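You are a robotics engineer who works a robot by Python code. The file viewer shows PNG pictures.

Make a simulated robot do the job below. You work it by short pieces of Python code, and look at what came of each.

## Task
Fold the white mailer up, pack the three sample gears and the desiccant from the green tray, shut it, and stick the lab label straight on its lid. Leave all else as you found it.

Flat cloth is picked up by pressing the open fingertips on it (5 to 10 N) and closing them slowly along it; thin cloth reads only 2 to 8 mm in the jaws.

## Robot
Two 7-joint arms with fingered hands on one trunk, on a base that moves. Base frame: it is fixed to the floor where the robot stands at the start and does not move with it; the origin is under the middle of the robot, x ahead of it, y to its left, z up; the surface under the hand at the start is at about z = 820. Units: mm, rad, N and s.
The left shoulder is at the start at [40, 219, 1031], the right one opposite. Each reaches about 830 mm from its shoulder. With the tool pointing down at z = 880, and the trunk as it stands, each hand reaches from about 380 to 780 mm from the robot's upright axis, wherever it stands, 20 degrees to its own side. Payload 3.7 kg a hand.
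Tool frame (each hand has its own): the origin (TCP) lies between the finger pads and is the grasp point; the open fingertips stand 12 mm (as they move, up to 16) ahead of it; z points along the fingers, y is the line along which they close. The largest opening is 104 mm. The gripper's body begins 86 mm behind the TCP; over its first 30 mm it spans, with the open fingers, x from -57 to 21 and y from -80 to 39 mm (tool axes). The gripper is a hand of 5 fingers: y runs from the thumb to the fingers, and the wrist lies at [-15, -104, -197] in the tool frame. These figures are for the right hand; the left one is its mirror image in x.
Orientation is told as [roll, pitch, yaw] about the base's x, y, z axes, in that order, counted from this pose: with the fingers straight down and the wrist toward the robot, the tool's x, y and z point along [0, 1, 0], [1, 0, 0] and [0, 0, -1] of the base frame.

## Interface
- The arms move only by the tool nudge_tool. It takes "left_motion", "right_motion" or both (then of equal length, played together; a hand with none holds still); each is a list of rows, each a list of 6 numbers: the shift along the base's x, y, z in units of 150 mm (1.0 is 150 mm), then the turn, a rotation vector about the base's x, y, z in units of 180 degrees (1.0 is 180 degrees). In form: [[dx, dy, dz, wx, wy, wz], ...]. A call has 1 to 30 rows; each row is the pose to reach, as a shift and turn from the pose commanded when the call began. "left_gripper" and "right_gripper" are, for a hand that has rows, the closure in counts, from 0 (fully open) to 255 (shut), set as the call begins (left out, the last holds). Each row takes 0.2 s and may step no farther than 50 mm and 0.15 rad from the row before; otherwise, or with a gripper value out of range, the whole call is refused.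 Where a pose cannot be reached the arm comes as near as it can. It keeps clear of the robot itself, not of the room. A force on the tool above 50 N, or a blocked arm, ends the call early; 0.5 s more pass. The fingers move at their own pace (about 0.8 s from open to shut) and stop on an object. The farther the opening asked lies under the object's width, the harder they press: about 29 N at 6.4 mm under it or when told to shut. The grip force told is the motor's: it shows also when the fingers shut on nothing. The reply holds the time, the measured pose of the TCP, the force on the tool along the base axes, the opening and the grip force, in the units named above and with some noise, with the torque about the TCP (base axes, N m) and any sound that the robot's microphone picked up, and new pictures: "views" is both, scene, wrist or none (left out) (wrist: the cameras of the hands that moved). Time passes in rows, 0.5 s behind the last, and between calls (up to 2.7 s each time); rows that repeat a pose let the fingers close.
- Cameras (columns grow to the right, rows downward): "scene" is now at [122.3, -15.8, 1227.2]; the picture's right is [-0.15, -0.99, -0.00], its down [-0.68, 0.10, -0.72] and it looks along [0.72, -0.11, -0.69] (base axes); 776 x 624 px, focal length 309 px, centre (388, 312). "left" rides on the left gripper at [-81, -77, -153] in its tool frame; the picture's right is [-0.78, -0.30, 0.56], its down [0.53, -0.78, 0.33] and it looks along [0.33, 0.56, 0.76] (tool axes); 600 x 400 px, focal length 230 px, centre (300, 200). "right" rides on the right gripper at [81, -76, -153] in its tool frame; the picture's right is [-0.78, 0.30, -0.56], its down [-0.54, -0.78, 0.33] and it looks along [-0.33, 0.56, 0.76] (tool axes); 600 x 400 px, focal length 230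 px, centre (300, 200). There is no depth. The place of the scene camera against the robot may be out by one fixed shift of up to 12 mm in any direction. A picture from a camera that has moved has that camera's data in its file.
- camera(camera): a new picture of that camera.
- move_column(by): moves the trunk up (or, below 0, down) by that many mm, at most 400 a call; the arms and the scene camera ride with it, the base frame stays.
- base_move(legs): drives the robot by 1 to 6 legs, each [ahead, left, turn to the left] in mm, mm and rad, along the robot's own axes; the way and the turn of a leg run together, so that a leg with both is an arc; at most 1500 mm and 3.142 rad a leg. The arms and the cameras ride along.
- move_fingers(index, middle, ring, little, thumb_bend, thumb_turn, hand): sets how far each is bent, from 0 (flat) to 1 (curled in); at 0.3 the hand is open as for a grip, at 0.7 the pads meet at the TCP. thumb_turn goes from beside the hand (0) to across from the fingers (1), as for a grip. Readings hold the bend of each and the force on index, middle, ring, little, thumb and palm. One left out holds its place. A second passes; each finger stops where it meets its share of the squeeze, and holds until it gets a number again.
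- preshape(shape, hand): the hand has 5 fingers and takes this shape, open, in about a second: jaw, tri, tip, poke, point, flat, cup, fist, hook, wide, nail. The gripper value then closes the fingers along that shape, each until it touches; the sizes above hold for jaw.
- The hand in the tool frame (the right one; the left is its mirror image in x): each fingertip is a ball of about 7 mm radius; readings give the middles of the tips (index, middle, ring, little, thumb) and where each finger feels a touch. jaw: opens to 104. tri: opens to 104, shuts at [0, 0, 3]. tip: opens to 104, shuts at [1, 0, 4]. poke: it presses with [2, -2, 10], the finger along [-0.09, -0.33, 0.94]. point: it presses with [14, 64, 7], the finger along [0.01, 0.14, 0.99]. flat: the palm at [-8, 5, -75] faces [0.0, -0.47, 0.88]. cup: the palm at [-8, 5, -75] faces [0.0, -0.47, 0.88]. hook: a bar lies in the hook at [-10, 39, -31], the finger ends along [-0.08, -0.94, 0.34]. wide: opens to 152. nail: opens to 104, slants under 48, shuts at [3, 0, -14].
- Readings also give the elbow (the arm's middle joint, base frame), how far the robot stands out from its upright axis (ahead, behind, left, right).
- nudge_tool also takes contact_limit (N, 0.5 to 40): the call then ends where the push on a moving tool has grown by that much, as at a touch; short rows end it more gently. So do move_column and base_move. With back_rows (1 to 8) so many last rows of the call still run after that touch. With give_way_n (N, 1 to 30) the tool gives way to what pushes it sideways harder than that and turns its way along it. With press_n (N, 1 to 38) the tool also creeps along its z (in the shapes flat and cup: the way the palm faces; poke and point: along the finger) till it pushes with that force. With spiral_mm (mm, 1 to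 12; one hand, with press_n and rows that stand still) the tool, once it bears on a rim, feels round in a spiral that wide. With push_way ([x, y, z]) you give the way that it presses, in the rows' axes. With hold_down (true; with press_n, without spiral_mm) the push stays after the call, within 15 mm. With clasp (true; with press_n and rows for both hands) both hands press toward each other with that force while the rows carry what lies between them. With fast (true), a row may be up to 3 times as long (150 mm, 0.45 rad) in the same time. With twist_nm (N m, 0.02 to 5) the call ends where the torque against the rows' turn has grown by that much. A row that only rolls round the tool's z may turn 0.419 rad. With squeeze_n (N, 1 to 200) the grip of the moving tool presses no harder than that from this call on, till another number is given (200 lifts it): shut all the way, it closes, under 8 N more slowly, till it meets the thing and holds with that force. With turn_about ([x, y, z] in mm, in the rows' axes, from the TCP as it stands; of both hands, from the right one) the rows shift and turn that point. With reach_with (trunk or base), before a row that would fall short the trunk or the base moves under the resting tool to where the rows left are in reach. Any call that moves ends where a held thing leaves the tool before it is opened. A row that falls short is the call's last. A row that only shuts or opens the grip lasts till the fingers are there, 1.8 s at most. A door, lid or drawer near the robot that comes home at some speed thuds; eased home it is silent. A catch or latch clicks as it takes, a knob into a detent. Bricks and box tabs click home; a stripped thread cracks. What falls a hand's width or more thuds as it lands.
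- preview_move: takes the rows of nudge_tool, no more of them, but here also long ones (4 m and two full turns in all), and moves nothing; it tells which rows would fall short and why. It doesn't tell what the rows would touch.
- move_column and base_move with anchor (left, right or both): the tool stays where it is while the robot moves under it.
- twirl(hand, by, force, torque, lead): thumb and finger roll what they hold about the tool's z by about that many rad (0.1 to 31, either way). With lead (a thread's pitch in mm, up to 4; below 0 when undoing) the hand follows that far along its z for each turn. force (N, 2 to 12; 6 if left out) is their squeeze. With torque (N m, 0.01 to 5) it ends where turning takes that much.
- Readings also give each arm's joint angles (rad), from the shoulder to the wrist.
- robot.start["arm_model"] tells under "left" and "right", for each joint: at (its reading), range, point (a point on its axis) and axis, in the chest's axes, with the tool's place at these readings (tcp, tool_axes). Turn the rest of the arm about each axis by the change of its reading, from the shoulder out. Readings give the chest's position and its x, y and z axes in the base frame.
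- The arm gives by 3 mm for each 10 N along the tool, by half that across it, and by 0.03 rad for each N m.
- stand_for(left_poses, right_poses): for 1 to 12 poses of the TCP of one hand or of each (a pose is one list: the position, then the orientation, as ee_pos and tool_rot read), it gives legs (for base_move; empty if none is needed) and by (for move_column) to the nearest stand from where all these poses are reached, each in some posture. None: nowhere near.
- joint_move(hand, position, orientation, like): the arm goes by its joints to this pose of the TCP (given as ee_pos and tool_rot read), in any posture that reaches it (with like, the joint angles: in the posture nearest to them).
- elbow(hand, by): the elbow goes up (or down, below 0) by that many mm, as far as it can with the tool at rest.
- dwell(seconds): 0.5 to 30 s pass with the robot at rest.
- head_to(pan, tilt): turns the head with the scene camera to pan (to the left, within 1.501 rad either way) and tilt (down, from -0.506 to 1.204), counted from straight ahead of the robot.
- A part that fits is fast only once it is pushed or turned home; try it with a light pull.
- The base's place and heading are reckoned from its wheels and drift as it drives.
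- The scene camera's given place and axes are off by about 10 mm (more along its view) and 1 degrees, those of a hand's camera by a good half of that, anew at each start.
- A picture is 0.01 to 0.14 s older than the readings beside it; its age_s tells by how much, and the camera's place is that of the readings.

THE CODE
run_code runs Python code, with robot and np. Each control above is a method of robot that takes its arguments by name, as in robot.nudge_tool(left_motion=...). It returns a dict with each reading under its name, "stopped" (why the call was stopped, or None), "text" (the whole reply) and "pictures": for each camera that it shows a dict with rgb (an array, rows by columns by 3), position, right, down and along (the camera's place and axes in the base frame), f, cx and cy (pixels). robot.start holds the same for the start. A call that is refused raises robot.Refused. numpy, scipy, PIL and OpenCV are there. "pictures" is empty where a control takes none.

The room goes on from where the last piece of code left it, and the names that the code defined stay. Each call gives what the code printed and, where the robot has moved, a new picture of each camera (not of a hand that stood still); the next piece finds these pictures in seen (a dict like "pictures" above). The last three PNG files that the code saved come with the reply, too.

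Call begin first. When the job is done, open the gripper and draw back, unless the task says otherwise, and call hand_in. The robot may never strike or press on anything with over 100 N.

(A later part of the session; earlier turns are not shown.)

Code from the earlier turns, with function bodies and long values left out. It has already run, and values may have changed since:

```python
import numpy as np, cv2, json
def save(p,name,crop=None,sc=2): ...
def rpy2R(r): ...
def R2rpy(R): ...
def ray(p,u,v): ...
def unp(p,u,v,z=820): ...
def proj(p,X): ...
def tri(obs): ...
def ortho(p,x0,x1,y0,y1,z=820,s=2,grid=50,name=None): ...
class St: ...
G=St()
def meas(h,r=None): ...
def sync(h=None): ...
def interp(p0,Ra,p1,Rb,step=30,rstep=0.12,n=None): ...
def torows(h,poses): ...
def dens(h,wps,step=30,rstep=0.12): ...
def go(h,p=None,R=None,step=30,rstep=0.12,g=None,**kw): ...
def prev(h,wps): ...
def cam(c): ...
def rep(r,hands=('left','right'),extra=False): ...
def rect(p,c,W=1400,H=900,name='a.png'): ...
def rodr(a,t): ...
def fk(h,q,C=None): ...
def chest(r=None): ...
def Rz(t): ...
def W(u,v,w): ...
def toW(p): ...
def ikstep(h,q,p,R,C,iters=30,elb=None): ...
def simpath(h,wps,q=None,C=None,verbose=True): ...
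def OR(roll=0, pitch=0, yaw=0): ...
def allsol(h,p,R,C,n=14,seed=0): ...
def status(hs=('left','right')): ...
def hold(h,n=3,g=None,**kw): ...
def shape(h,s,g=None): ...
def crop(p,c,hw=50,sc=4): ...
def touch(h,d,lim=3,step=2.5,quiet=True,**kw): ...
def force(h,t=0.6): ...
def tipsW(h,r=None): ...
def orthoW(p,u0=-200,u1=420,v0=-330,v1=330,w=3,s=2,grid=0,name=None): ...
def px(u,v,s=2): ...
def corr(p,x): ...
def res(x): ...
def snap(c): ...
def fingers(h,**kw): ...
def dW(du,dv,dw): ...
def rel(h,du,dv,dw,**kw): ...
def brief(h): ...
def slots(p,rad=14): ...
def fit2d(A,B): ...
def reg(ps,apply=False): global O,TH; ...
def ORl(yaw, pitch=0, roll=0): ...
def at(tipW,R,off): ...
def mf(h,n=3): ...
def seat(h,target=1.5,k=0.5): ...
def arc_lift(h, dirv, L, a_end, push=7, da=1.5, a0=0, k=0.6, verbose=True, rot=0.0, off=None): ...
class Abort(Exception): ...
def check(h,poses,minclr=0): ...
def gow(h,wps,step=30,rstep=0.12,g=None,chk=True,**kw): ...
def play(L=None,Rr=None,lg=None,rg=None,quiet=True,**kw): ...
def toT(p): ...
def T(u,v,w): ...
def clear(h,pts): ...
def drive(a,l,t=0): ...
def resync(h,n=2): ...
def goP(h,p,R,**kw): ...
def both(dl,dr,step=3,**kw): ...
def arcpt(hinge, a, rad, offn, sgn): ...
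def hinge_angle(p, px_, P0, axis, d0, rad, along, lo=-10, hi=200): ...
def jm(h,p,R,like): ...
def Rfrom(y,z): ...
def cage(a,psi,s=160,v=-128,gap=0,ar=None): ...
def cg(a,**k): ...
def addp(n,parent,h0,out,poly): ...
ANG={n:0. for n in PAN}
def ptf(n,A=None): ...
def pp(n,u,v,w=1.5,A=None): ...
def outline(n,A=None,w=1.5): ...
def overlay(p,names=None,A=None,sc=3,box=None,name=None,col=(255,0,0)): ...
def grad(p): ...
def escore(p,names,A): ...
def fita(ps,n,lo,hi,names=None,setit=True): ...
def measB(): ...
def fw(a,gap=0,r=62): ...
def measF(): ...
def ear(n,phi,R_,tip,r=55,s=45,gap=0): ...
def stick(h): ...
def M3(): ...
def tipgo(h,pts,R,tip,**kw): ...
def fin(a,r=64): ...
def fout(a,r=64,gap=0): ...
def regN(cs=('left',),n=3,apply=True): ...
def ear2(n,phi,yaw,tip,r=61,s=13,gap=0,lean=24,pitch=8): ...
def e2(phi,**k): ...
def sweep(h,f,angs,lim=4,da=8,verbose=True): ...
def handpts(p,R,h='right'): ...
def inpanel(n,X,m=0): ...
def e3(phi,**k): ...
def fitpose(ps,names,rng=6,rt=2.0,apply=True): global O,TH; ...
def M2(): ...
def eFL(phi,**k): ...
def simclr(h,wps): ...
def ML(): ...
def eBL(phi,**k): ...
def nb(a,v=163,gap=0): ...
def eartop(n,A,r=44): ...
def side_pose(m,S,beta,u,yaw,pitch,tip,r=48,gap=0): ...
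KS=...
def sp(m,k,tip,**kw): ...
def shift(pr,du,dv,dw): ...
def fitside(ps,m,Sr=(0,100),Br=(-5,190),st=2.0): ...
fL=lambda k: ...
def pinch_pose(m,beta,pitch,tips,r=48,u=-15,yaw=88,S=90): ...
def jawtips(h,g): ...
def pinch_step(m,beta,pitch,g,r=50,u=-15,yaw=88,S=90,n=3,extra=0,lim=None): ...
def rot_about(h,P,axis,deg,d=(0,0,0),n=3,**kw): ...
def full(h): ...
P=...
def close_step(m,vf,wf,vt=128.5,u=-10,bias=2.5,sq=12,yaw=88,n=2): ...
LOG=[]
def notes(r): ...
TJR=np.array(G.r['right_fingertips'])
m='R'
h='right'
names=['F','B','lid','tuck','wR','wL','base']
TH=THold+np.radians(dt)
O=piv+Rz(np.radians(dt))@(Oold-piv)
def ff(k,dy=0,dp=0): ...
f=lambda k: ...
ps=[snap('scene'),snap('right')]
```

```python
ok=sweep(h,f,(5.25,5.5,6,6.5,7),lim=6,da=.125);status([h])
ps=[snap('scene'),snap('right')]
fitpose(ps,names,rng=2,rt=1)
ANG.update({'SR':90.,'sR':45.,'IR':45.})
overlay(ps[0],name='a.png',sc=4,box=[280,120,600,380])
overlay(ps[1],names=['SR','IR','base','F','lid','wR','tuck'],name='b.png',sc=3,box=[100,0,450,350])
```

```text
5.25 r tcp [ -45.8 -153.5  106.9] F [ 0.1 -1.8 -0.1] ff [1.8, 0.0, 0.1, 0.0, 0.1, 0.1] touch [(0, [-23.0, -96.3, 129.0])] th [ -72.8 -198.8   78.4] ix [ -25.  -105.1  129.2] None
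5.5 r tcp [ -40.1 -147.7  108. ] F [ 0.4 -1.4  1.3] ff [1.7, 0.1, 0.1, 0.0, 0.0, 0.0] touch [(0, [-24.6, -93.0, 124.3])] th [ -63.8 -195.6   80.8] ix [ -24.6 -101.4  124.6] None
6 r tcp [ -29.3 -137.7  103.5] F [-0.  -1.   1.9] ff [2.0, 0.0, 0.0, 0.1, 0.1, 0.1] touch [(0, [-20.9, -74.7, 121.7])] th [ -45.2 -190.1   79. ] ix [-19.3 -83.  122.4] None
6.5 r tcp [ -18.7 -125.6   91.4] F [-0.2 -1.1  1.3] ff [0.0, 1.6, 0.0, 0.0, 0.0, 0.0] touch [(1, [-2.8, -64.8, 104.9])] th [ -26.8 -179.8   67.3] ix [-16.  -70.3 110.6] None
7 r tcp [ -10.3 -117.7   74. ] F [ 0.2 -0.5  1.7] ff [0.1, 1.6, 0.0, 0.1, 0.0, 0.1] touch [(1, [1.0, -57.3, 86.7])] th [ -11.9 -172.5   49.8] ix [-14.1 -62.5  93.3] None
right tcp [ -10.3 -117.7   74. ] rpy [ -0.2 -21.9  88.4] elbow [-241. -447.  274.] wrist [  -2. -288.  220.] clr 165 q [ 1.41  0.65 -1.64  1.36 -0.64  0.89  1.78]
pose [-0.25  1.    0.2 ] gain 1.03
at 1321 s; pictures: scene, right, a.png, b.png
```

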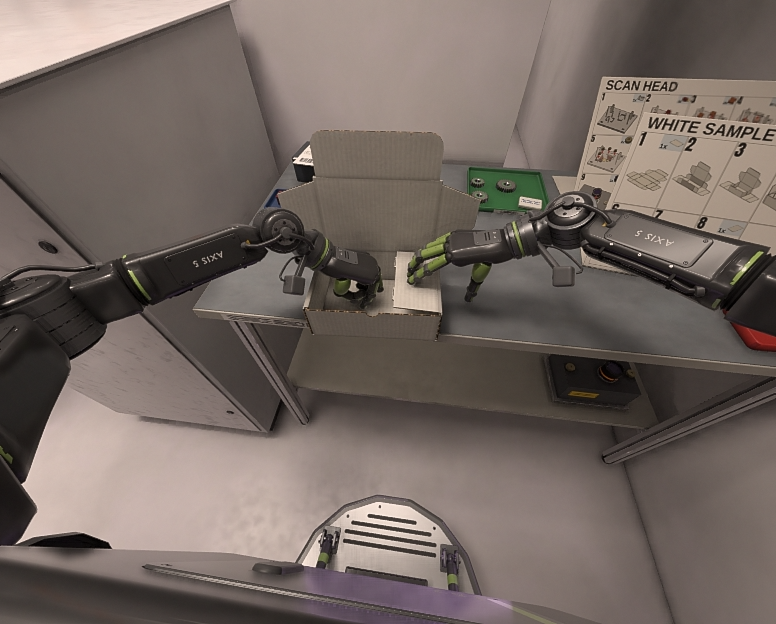

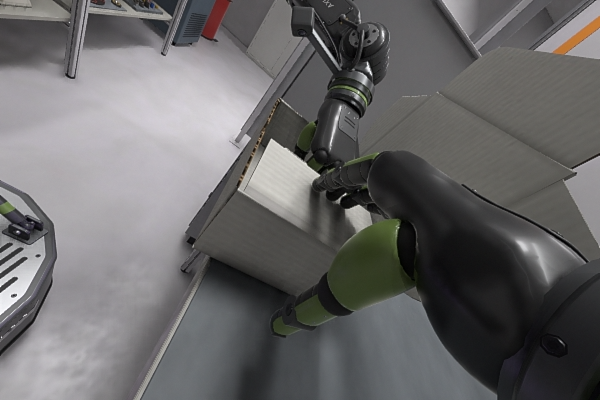

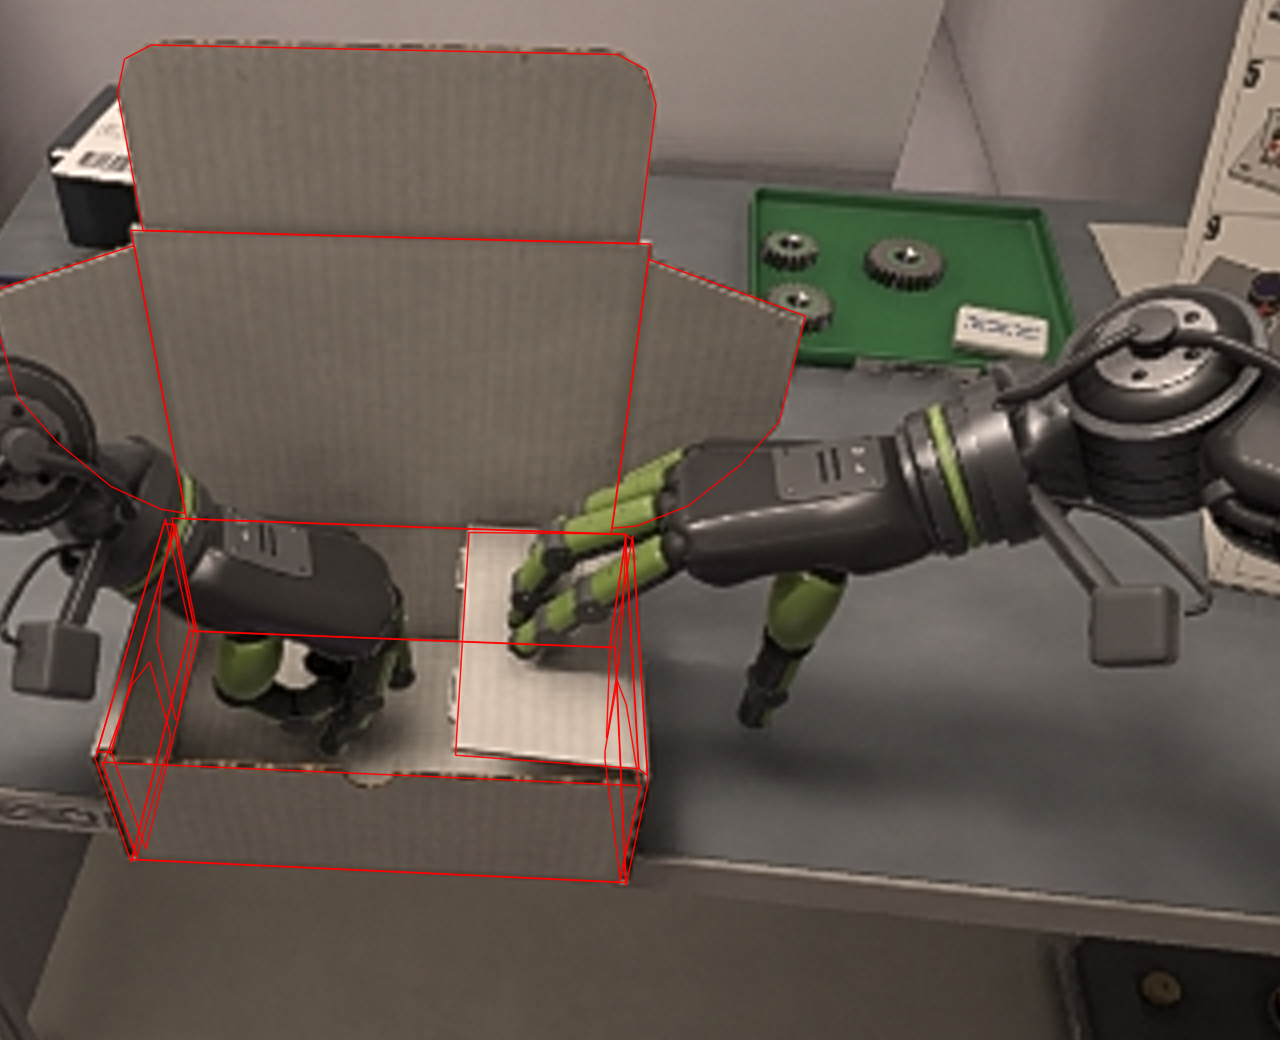

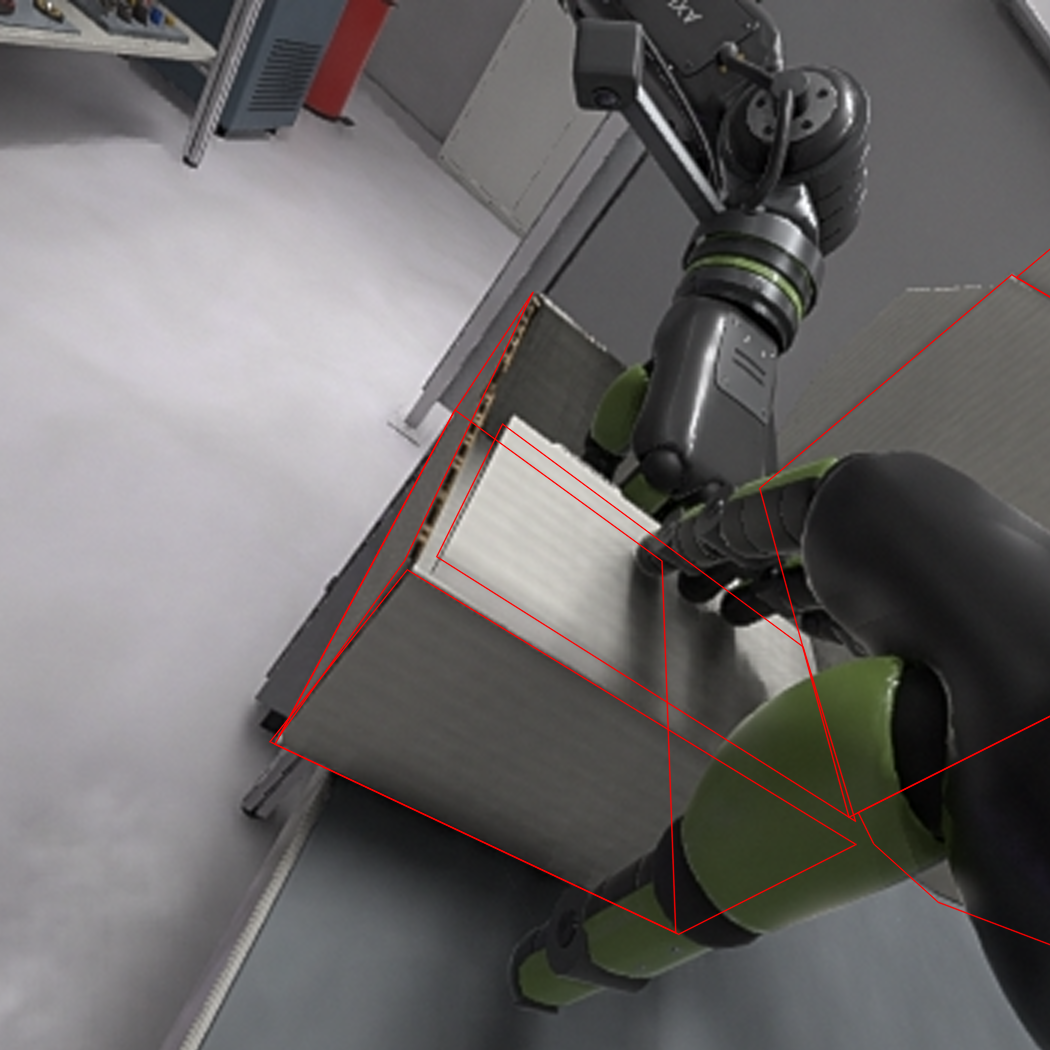

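```python
for g in (25,50,75,100,118):
    ok=pinch_step(m,93,-25,g,n=1)
    if not ok or np.linalg.norm(G.r['right_mean force'])>7: break
print(np.array(G.r['right_fingertips']));status([h])
ps=[snap('scene'),snap('right')]
overlay(ps[1],names=['SR','IR','base','F','lid','wR','tuck'],name='b.png',sc=3,box=[100,0,450,350])
```

```text
b 93 g 25 r tcp [ -10.5 -114.    69.8] F [0.1 0.  1.2] ff [0.7, 0.9, 0.0, 0.0, 0.1, 0.0] touch [(0, [-14.4, -63.9, 81.3]), (1, [3.7, -62.0, 82.8])] th [ -11.7 -162.6   44.2] ix [-15.2 -63.1  88. ] None
b 93 g 50 r tcp [ -10.7 -109.2   68.3] F [ 0.3 -0.   1.1] ff [0.2, 1.1, 0.2, 0.0, 0.0, 0.0] touch [(1, [3.4, -60.2, 79.7])] th [ -12.7 -153.2   45.3] ix [-15.4 -62.5  85.5] None
b 93 g 75 r tcp [ -10.4 -104.7   72.3] F [0.5 0.3 1.4] ff [0.0, 1.2, 0.0, 0.1, 0.1, 0.0] touch [(1, [3.2, -59.7, 80.2])] th [ -11.8 -144.4   50.5] ix [-14.9 -63.6  87.7] None
b 93 g 100 r tcp [ -11.2 -100.3   75.2] F [ 0.  -0.3  0.9] ff [0.0, 0.9, 0.0, 0.0, 0.1, 0.1] touch [(1, [4.1, -61.0, 80.7])] th [ -12.1 -135.2   55.9] ix [-16.  -63.2  88.6] None
b 93 g 118 r tcp [ -9.5 -96.5  77. ] F [-0.3 -0.4  0.9] ff [0.0, 1.3, 0.1, 0.0, 0.0, 0.0] touch [(1, [2.6, -60.7, 80.4])] th [ -10.9 -127.6   59. ] ix [-14.4 -63.   88.6] None
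[[  5.9  35.2   3.5]
 [-10.9  35.    4. ]
 [-26.5  34.4   0.7]
 [-43.2  37.  -13. ]
 [  0.5 -35.8   3.3]]
right tcp [ -9.5 -96.5  77. ] rpy [  0.1 -24.9  88.4] elbow [-236. -440.  269.] wrist [  -0. -275.  214.] clr 159 q [ 1.38  0.62 -1.61  1.35 -0.62  0.87  1.76]
at 1331 s; pictures: scene, right, b.png
```

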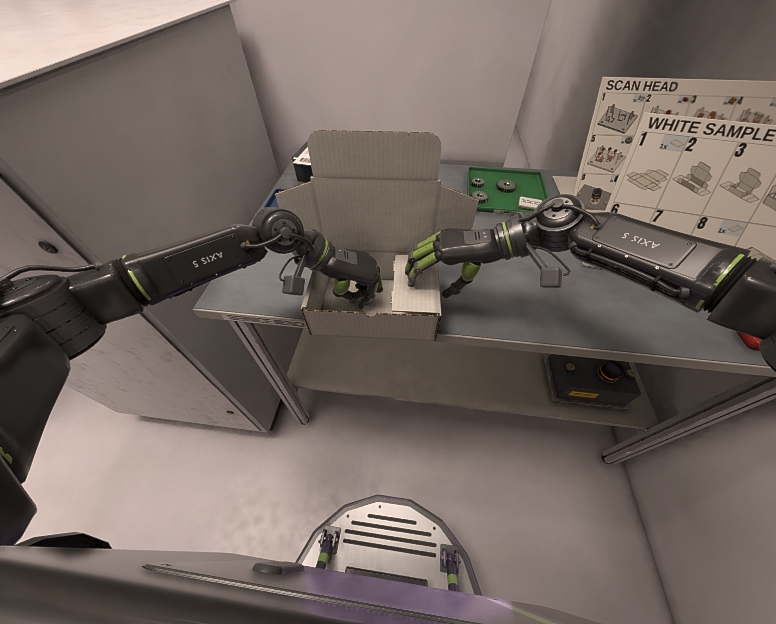

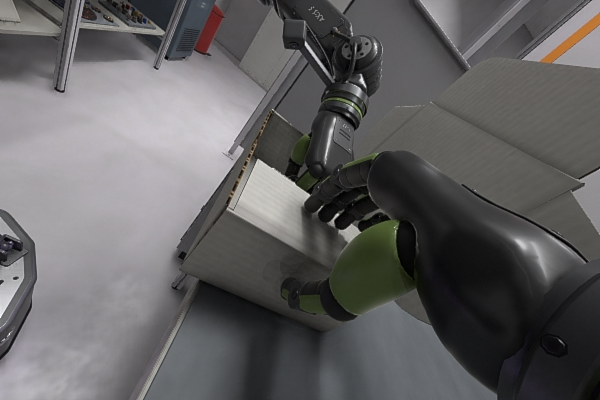

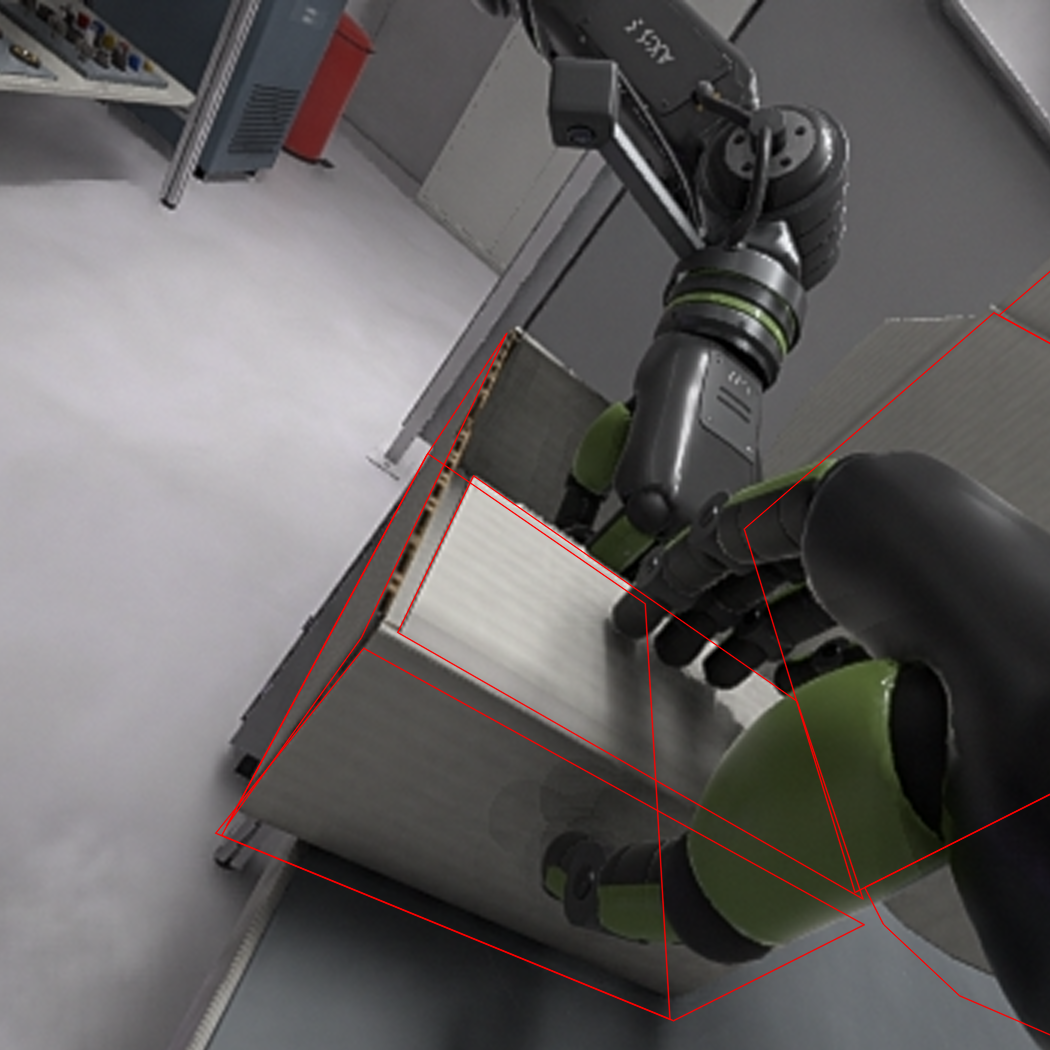

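```python
brief('left');print(G.r['left_ft_force'])
fitpose(ps,['F','B','lid','tuck','wR','wL','SR'],rng=6,rt=2)
overlay(ps[0],name='a.png',sc=4,box=[280,120,600,380])
overlay(ps[1],names=['SR','IR','base','F','lid','wR','tuck'],name='b.png',sc=3,box=[100,0,450,350])
brief('left');brief('right')
print(LOG[-1])
```

```text
l tcp [-1.6 25.7  9.1] F [ 0.6  1.4 12.1] ff [12.1, 0.0, 0.1, 0.0, 0.0, 0.1] touch [(0, [-10.9, 32.3, 2.6])] th [-9.4 31.3 49.7] ix [-7.1 34.5 10.1] None
[-0.2, 1.0, 12.2]
pose [ 3.25  5.5  -0.8 ] gain 1.33
l tcp [-5.1 20.2  9.1] F [ 0.6  1.4 12.1] ff [12.1, 0.0, 0.1, 0.0, 0.0, 0.1] touch [(0, [-14.5, 26.6, 2.6])] th [-13.   25.7  49.7] ix [-10.8  28.9  10.1] None
r tcp [ -11.3 -102.2   77. ] F [-0.3 -0.4  0.9] ff [0.0, 1.3, 0.1, 0.0, 0.0, 0.0] touch [(1, [0.3, -66.2, 80.4])] th [ -12.3 -133.3   59. ] ix [-16.7 -68.7  88.6] None
clock: 1330.9
left_ee_pos: [269.6, -248.9, 829.1]
left_tool_rot: [0.004, -0.105, -1.382]
left_ft_force: [-0.2, 1.0, 12.2]
left_mean force: [0.6, 1.36, 12.07]
left_still pressing with: 12
left_torque: [0.1, 0.09, -0.01]
left_width: 0.0
left_grip_force: 0.0
left_shape: poke
left_bend: [0.75, 0.93, 0.95, 0.96, 1.0, 1.0]
left_finger forces: [12.1, 0.0, 0.1, 0.0, 0.0, 0.1]
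left_fingertips: [[-3.6, -9.6, -2.0], [9.4, -4.5, -46.0], [24.1, -6.8, -55.4], [36.4, -8.6, -61.8], [-6.3, -2.8, -41.1]]
left_touch: [[-7.8, -9.0, 5.6], -, -, -, -]
left_joint angles: [1.121, 0.721, -1.297, 1.559, -1.477, 0.888, 2.485]
left_elbow: [58.3, 91.2, 1036.1]
right_ee_pos: [259.5, -371.0, 897.0]
right_tool_rot: [0.002, -0.434, 1.524]
right_ft_force: [0.5, -0.1, 1.8]
right_mean force: [-0.34, -0.35, 0.94]
right_torque: [0.07, -0.03, -0.02]
right_width: 56.2
right_grip_force: 0.1
right_shape: jaw
right_bend: [0.49, 0.48, 0.49, 0.49, 0.49, 1.0]
right_finger forces: [0.0, 1.3, 0.1, 0.0, 0.0, 0.0]
right_fingertips: [[5.9, 35.2, 3.5], [-10.9, 35.0, 4.0], [-26.5, 34.4, 0.7], [-43.2, 37.0, -13.0], [0.5, -35.8, 3.3]]
right_touch: [-, [-11.1, 34.2, 12.1], -, -, -]
right_joint angles: [1.382, 0.618, -1.607, 1.351, -0.616, 0.871, 1.765]
right_elbow: [27.1, -710.4, 1088.9]
right joints allow a turn about the tool's z of: [1.047, -6.283]
trunk travel left (down, up): [-378.0, 93.0]
robot x, y, heading: [-246.6, -297.1, -0.089]
stands out: [580.0, 359.0, 488.0, 454.0]
chest position: [-243.1, -297.4, 1137.9]
chest axes: [[0.996, -0.0895, -0.0013], [0.0895, 0.996, -0.0002], [0.0013, 0.0001, 1.0]]
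head pan, tilt: [0.12, 0.899]
stops so far: 1
at 1331 s; pictures: a.png, b.png
```

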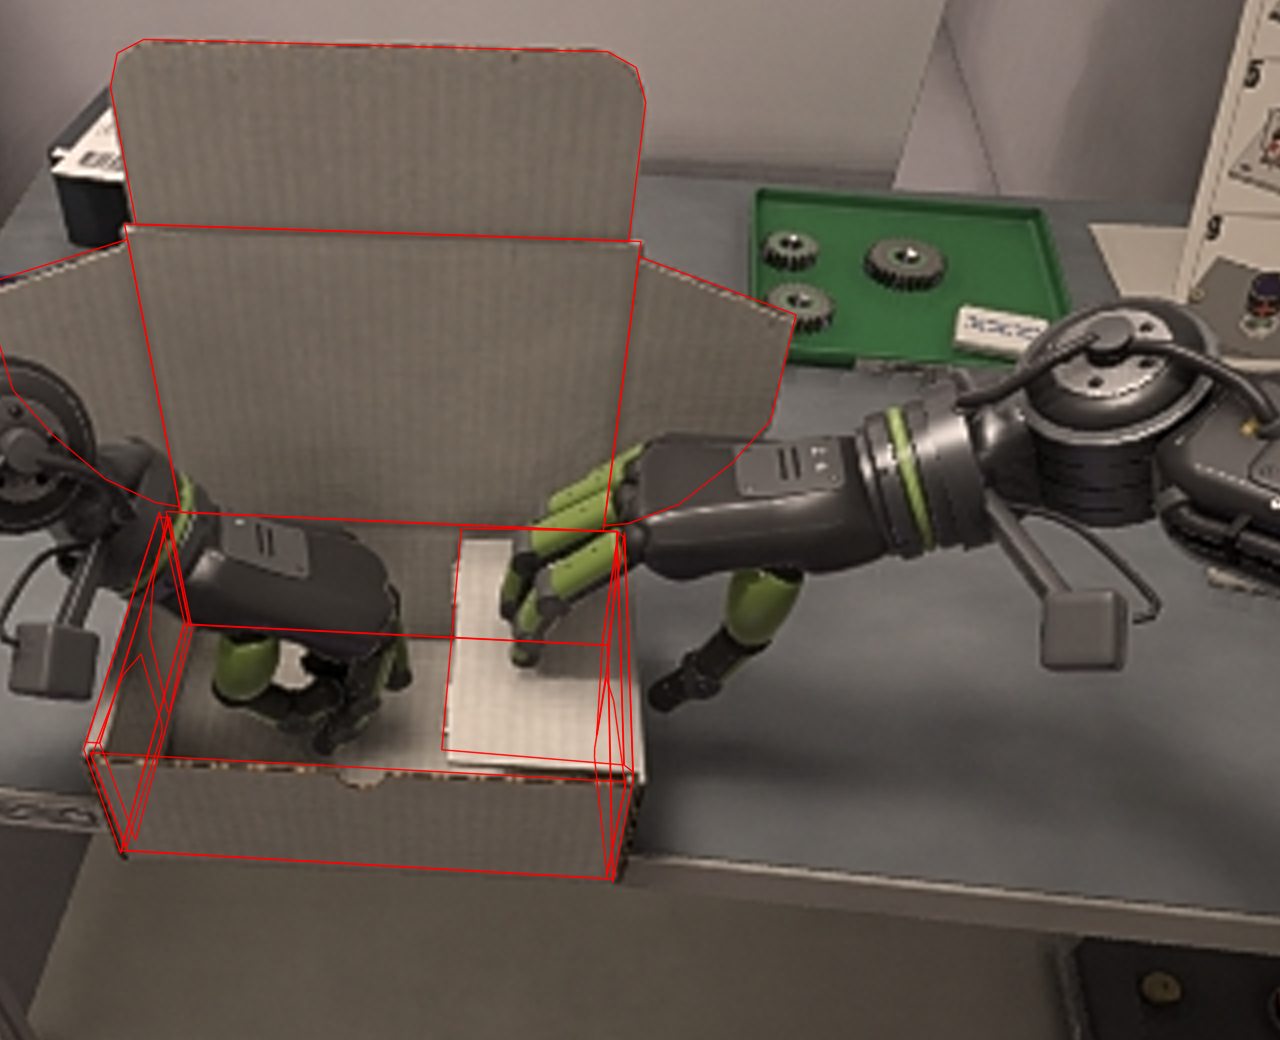

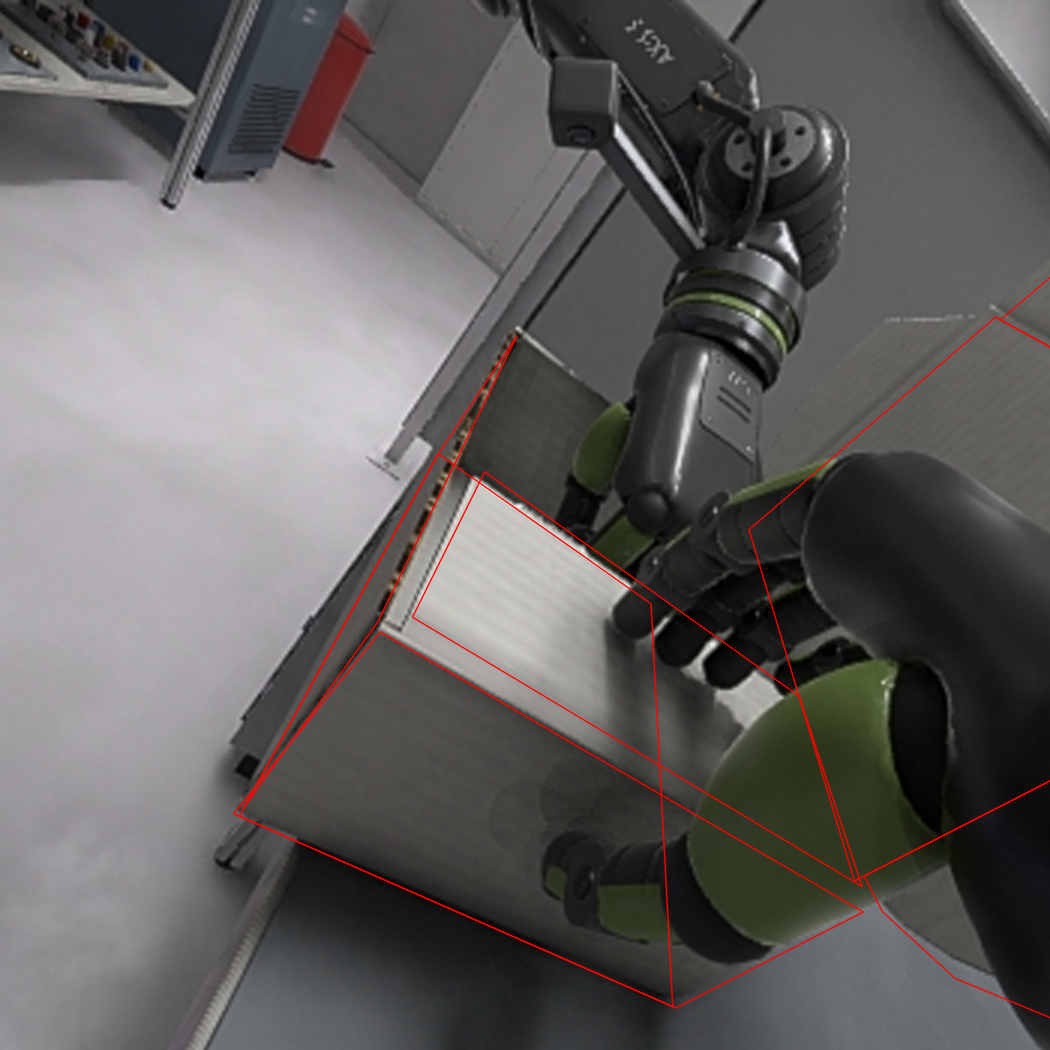

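```python
ps=[snap('scene'),snap('right')]
fitpose(ps,['F','SL','IL'],rng=4,rt=1)
fita(ps,'SR',84,94);fita(ps,'B',84,92,names=['B','lid','tuck','wL','wR']);fita(ps,'F',84,92)
ANG['sR']=ANG['IR']=48
overlay(ps[0],name='a.png',sc=6,box=[280,120,500,350])
overlay(ps[1],names=['SR','IR','base','F','lid','wR','tuck'],name='b.png',sc=3,box=[100,0,450,350])
brief('left');brief('right')
```

```text
pose [0.  2.  0.3] gain 1.05
SR 90.5 peak/med 1.21
B 89.5 peak/med 1.26
F 88.0 peak/med 1.56
l tcp [-5.  18.2  9.1] F [ 0.6  1.4 12.1] ff [12.1, 0.0, 0.1, 0.0, 0.0, 0.1] touch [(0, [-14.4, 24.7, 2.6])] th [-12.9  23.7  49.7] ix [-10.6  26.9  10.1] None
r tcp [ -11.8 -104.1   77. ] F [-0.3 -0.4  0.9] ff [0.0, 1.3, 0.1, 0.0, 0.0, 0.0] touch [(1, [-0.0, -68.2, 80.4])] th [ -13.  -135.2   59. ] ix [-17.1 -70.6  88.6] None
at 1331 s; pictures: a.png, b.png
```

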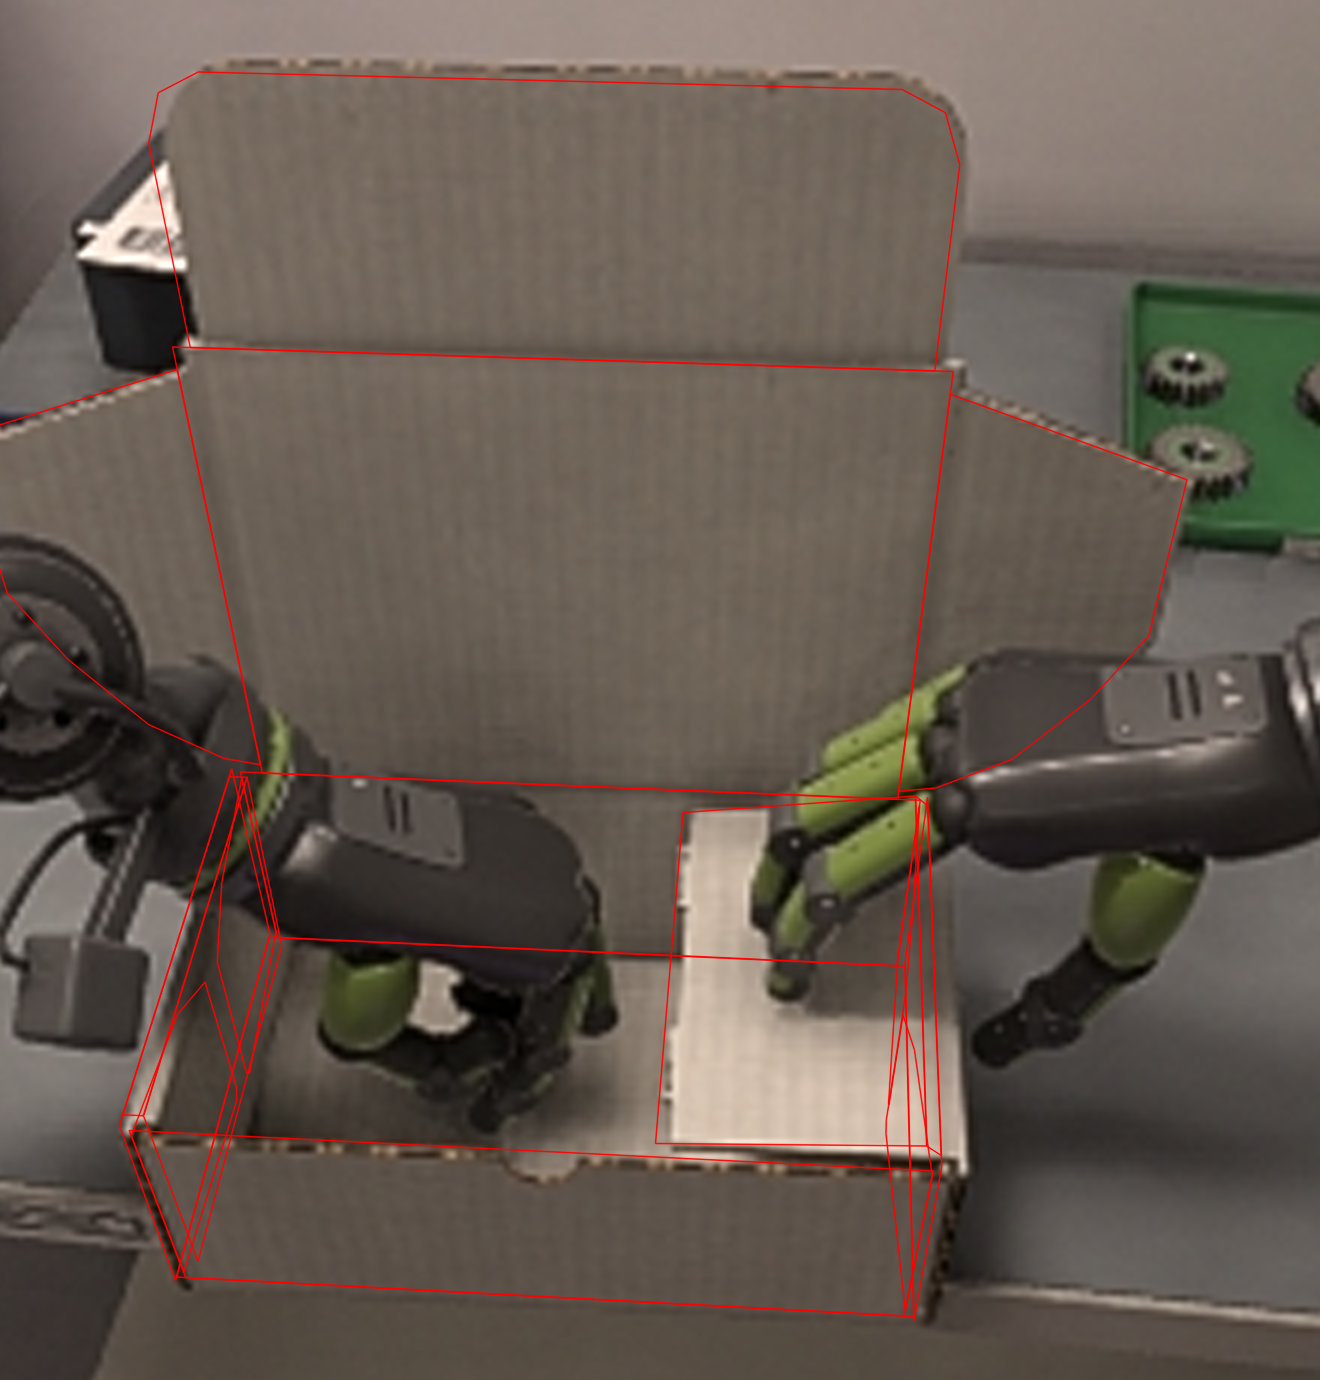

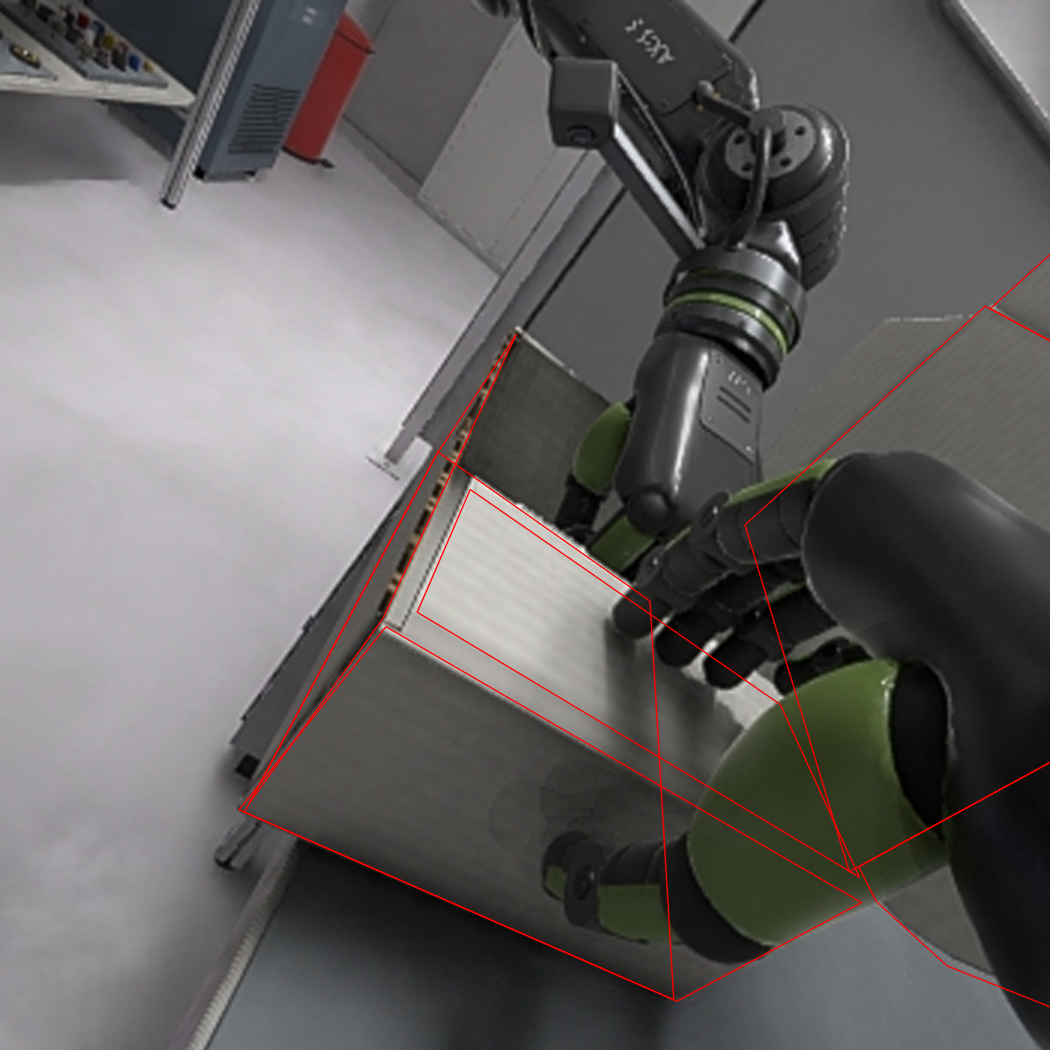

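```python
O=O+dW(-1,-2.5,0);TH-=np.radians(0.15);ANG.update({'B':88.,'SR':90.})
brief(h)
for i in range(6):
    rel_=shift(G.cmd[h],0,1.5,0)
    play(Rr=[rel_]);mf(h);brief(h)
    if G.r['right_finger forces'][4]>0.4:break
```

```text
r tcp [ -10.6 -101.7   77. ] F [-0.3 -0.4  0.9] ff [0.0, 1.3, 0.1, 0.0, 0.0, 0.0] touch [(1, [1.1, -65.7, 80.4])] th [ -11.6 -132.7   59. ] ix [-15.9 -68.2  88.6] None
r tcp [-12.5 -99.7  76.6] F [ 0.3 -0.1  0.7] ff [0.1, 1.0, 0.0, 0.0, 0.1, 0.0] touch [(1, [0.0, -64.1, 80.4])] th [ -13.6 -130.8   58.6] ix [-17.8 -66.2  88.2] None
r tcp [-11.2 -99.   76.9] F [0.5 0.  1.4] ff [0.1, 1.2, 0.0, 0.1, 0.1, 0.0] touch [(1, [1.0, -62.4, 80.6])] th [ -12.3 -130.1   58.9] ix [-16.4 -65.5  88.5] None
r tcp [-12.9 -97.5  76.3] F [ 0.5 -0.2  0.7] ff [0.0, 0.8, 0.0, 0.0, 0.0, 0.1] touch [(1, [0.5, -62.1, 80.8])] th [ -14.  -128.6   58.3] ix [-18.2 -64.   87.9] None
r tcp [-12.2 -97.5  77.4] F [ 0.3 -0.5  0.8] ff [0.0, 0.8, 0.0, 0.0, 0.0, 0.0] touch [(1, [0.7, -61.4, 80.8])] th [ -13.3 -128.6   59.4] ix [-17.5 -64.   89. ] None
r tcp [-13.6 -94.5  77.5] F [ 0.2 -0.4  1.6] ff [0.1, 1.1, 0.0, 0.1, 0.1, 0.0] touch [(1, [-1.3, -58.7, 80.8])] th [ -14.7 -125.6   59.5] ix [-18.8 -60.9  89.1] None
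r tcp [-12.4 -93.1  78.4] F [-0.1 -0.6  0.4] ff [0.1, 0.8, 0.1, 0.0, 0.8, 0.0] touch [(1, [0.9, -57.2, 81.7]), (4, [-13.3, -117.7, 60.3])] th [ -12.6 -125.3   60.3] ix [-17.7 -59.6  90. ] None
at 1339 s; pictures: scene, right
```

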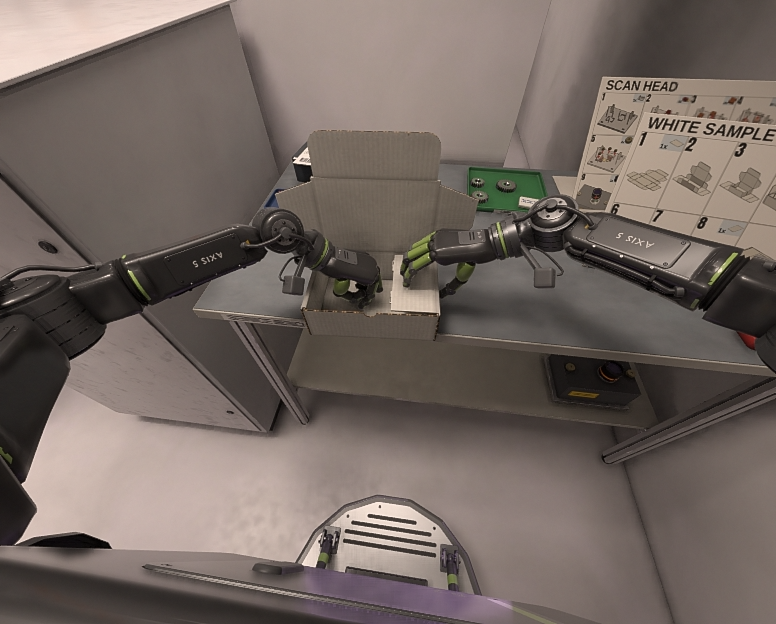

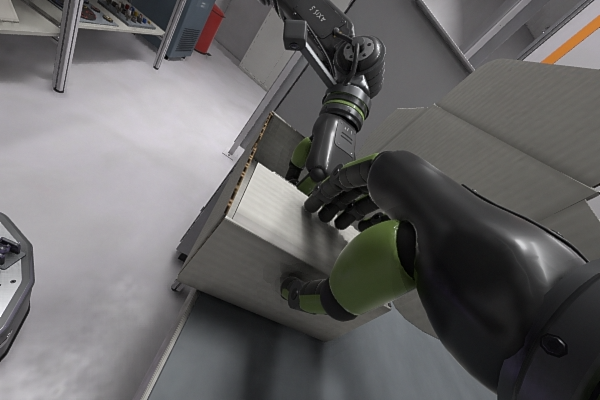

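```python
O=O+dW(0,3,0);VSH=3
brief(h)
for i in range(5):
    P=tipsW(h)[4] if i==0 else P+np.array([0,0,-1.])
    rot_about(h,P,(1,0,0),-5,d=(0,0,-1),contact_limit=8);st=G.r['stopped'];mf(h);full(h)
    if st:break
status([h])
ps=[snap('scene'),snap('right')]
save(ps[0],'a.png',[280,200,520,350],5)
```

```text
r tcp [-12.4 -96.1  78.4] F [-0.1 -0.6  0.4] ff [0.1, 0.8, 0.1, 0.0, 0.8, 0.0] touch [(1, [0.9, -60.2, 81.7]), (4, [-13.3, -120.7, 60.3])] th [ -12.6 -128.3   60.3] ix [-17.7 -62.6  90. ] None
r tcp [-12.9 -96.1  72.8] F [ 0.1 -2.6  0.8] ff [0.1, 0.9, 0.0, 0.0, 1.5, 0.0] touch [(1, [-0.5, -63.1, 72.3]), (4, [-12.9, -122.4, 57.6])] th [ -13.8 -129.1   57.8] ix [-18.  -66.3  79.5] None
    w 51.2 grip 0.6 cmd [-11.3 -93.4  74.9] mid [ -1.2 -64.9  80.8]
r tcp [-11.7 -94.8  69.5] F [ 0.2 -1.4  1.9] ff [0.1, 1.1, 0.0, 0.0, 1.2, 0.0] touch [(1, [2.0, -61.7, 65.9]), (4, [-12.5, -122.7, 56.9])] th [ -12.6 -128.9   57.3] ix [-16.7 -64.5  73.7] None
    w 51.9 grip 0.0 cmd [-11.3 -92.2  70.8] mid [  0.1 -63.   74.9]
r tcp [-12.1 -93.7  64.8] F [-0.2 -1.3  1.9] ff [0.1, 0.9, 0.0, 0.0, 1.5, 0.0] touch [(1, [2.0, -61.5, 58.7]), (4, [-12.9, -122.6, 55.3])] th [ -12.7 -129.1   55.4] ix [-17.1 -63.1  66.2] None
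    w 52.0 grip 0.2 cmd [-11.3 -91.3  66.6] mid [ -0.3 -61.6  67.4]
r tcp [-13.5 -91.1  60.6] F [ 0.4 -1.   2. ] ff [0.2, 0.6, 0.5, 0.1, 1.5, 0.1] touch [(1, [2.1, -59.5, 51.8]), (2, [18.4, -65.0, 55.6]), (4, [-13.4, -120.7, 53.8])] th [ -14.1 -127.3   54.4] ix [-18.5 -60.6  59.3] None
    w 52.0 grip 0.5 cmd [-11.3 -90.6  62.4] mid [ -1.7 -58.9  60.3]
r tcp [-13.  -91.9  56.8] F [ 0.2 -0.5  1.7] ff [0.1, 0.9, 0.4, 0.1, 0.9, 0.1] touch [(1, [2.2, -60.8, 44.6]), (2, [18.6, -66.5, 49.2]), (4, [-12.7, -121.8, 53.7])] th [ -13.5 -128.4   53.7] ix [-18.  -61.6  52.9] None
    w 52.1 grip 0.2 cmd [-11.3 -90.2  58. ] mid [ -1.2 -59.8  53.8]
right tcp [-13.  -91.9  56.8] rpy [-0.6  0.3 89.1] elbow [-202. -396.  340.] wrist [  -2. -195.  256.] clr 201 q [ 1.66  0.42 -1.92  1.37 -0.89  0.83  2.17]
at 1349 s; pictures: scene, right, a.png
```

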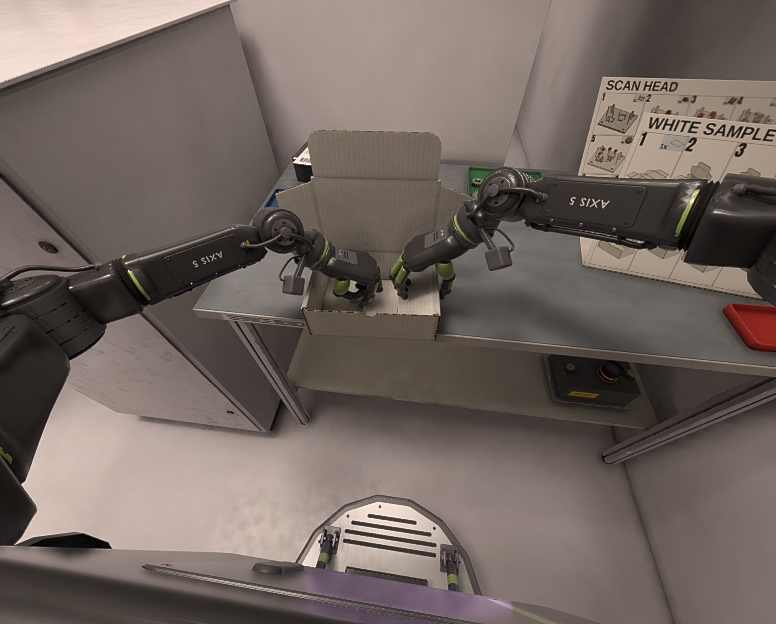

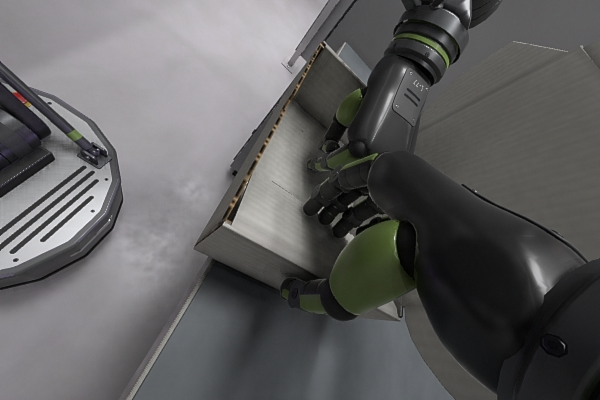

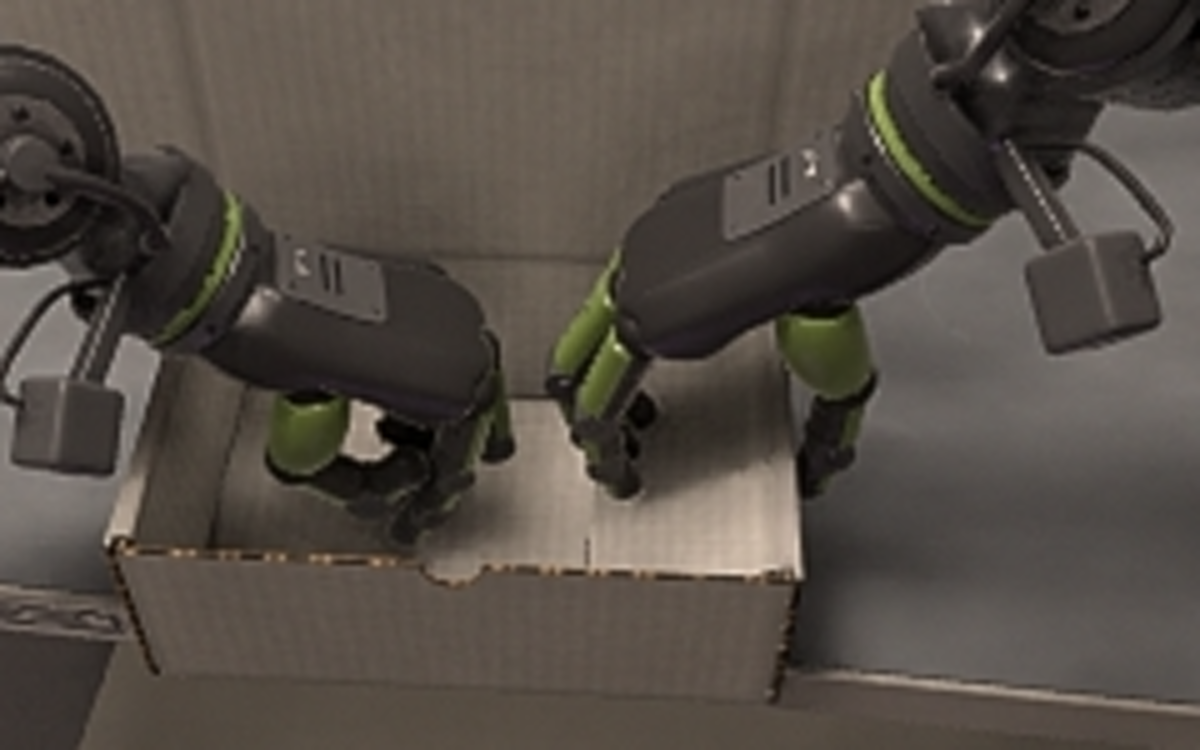

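```python
for vf,wf in ((68,48),(74,42),(80,37),(86,33),(92,31)):
    close_step(m,vf,wf,vt=128.5,sq=12,bias=2)
    if np.linalg.norm(G.r['right_mean force'])>9: break
ps=[snap('scene'),snap('right')]
save(ps[0],'a.png',[280,200,520,350],5)
brief('left')
```

```text
g 141 r tcp [-10.3 -97.4  51.2] F [ 0.1 -1.   1.9] ff [0.4, 1.4, 0.3, 0.1, 1.3, 0.1] touch [(1, [5.8, -71.9, 39.5]), (4, [-10.9, -122.3, 48.0])] th [ -11.6 -129.2   47.8] ix [-14.5 -70.2  46.7] None
    w 41.4 grip 0.5 cmd [-10.  -96.2  51.5] mid [  1.1 -69.8  47. ]
g 156 r tcp [ -11.3 -100.4   43.2] F [ 0.2 -0.1  2.4] ff [0.6, 0.4, 0.9, 0.0, 0.4, 0.0] touch [(0, [-16.4, -80.5, 35.0]), (1, [1.1, -79.9, 35.4]), (2, [17.1, -82.9, 38.8]), (4, [-11.7, -122.7, 40.0])] th [ -12.8 -130.4   40.1] ix [-16.8 -75.3  39.6] None
    w 38.7 grip 0.4 cmd [-10.  -99.3  45.5] mid [  0.4 -74.6  39.2]
g 170 r tcp [  -9.8 -101.9   39.6] F [-0.6 -0.6  2.2] ff [0.2, 0.3, 1.2, 0.1, 1.0, 0.0] touch [(2, [17.7, -86.9, 35.9]), (4, [-10.0, -120.9, 36.2])] th [ -10.2 -128.5   36.3] ix [-15.4 -79.5  35.4] None
    w 32.6 grip 0.6 cmd [ -10.  -102.2   40.5] mid [  2.5 -80.2  35.6]
g 185 r tcp [ -11.  -105.2   34.3] F [-0.1 -0.4  2. ] ff [0.2, 0.4, 1.1, 0.0, 0.5, 0.0] touch [(1, [1.4, -92.6, 28.3]), (2, [16.6, -92.1, 31.4]), (4, [-10.8, -120.8, 31.0])] th [ -11.6 -128.8   31.3] ix [-16.4 -86.5  31.2] None
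    w 29.1 grip 2.0 cmd [ -10.  -105.3   36.5] mid [  0.3 -85.2  30.8]
g 200 r tcp [ -10.5 -108.6   34.3] F [0.2 2.2 2.5] ff [3.4, 1.9, 1.6, 0.0, 4.4, 0.0] touch [(0, [-15.6, -96.0, 28.9]), (1, [1.5, -96.7, 29.1]), (2, [18.0, -98.0, 32.0]), (4, [-10.9, -121.7, 32.8])] th [ -11.  -128.1   31.7] ix [-16.3 -91.6  29.7] None
    w 24.1 grip 8.7 cmd [ -10.  -108.2   34.5] mid [  0.9 -91.4  31.6]
l tcp [-4.8 19.2 10. ] F [-0.7  1.6 12.2] ff [12.5, 0.1, 0.0, 0.0, 0.0, 0.0] touch [(0, [-14.3, 25.1, 1.5])] th [-12.7  24.9  50.5] ix [-10.8  28.2  10.5] None
at 1359 s; pictures: scene, right, a.png
```

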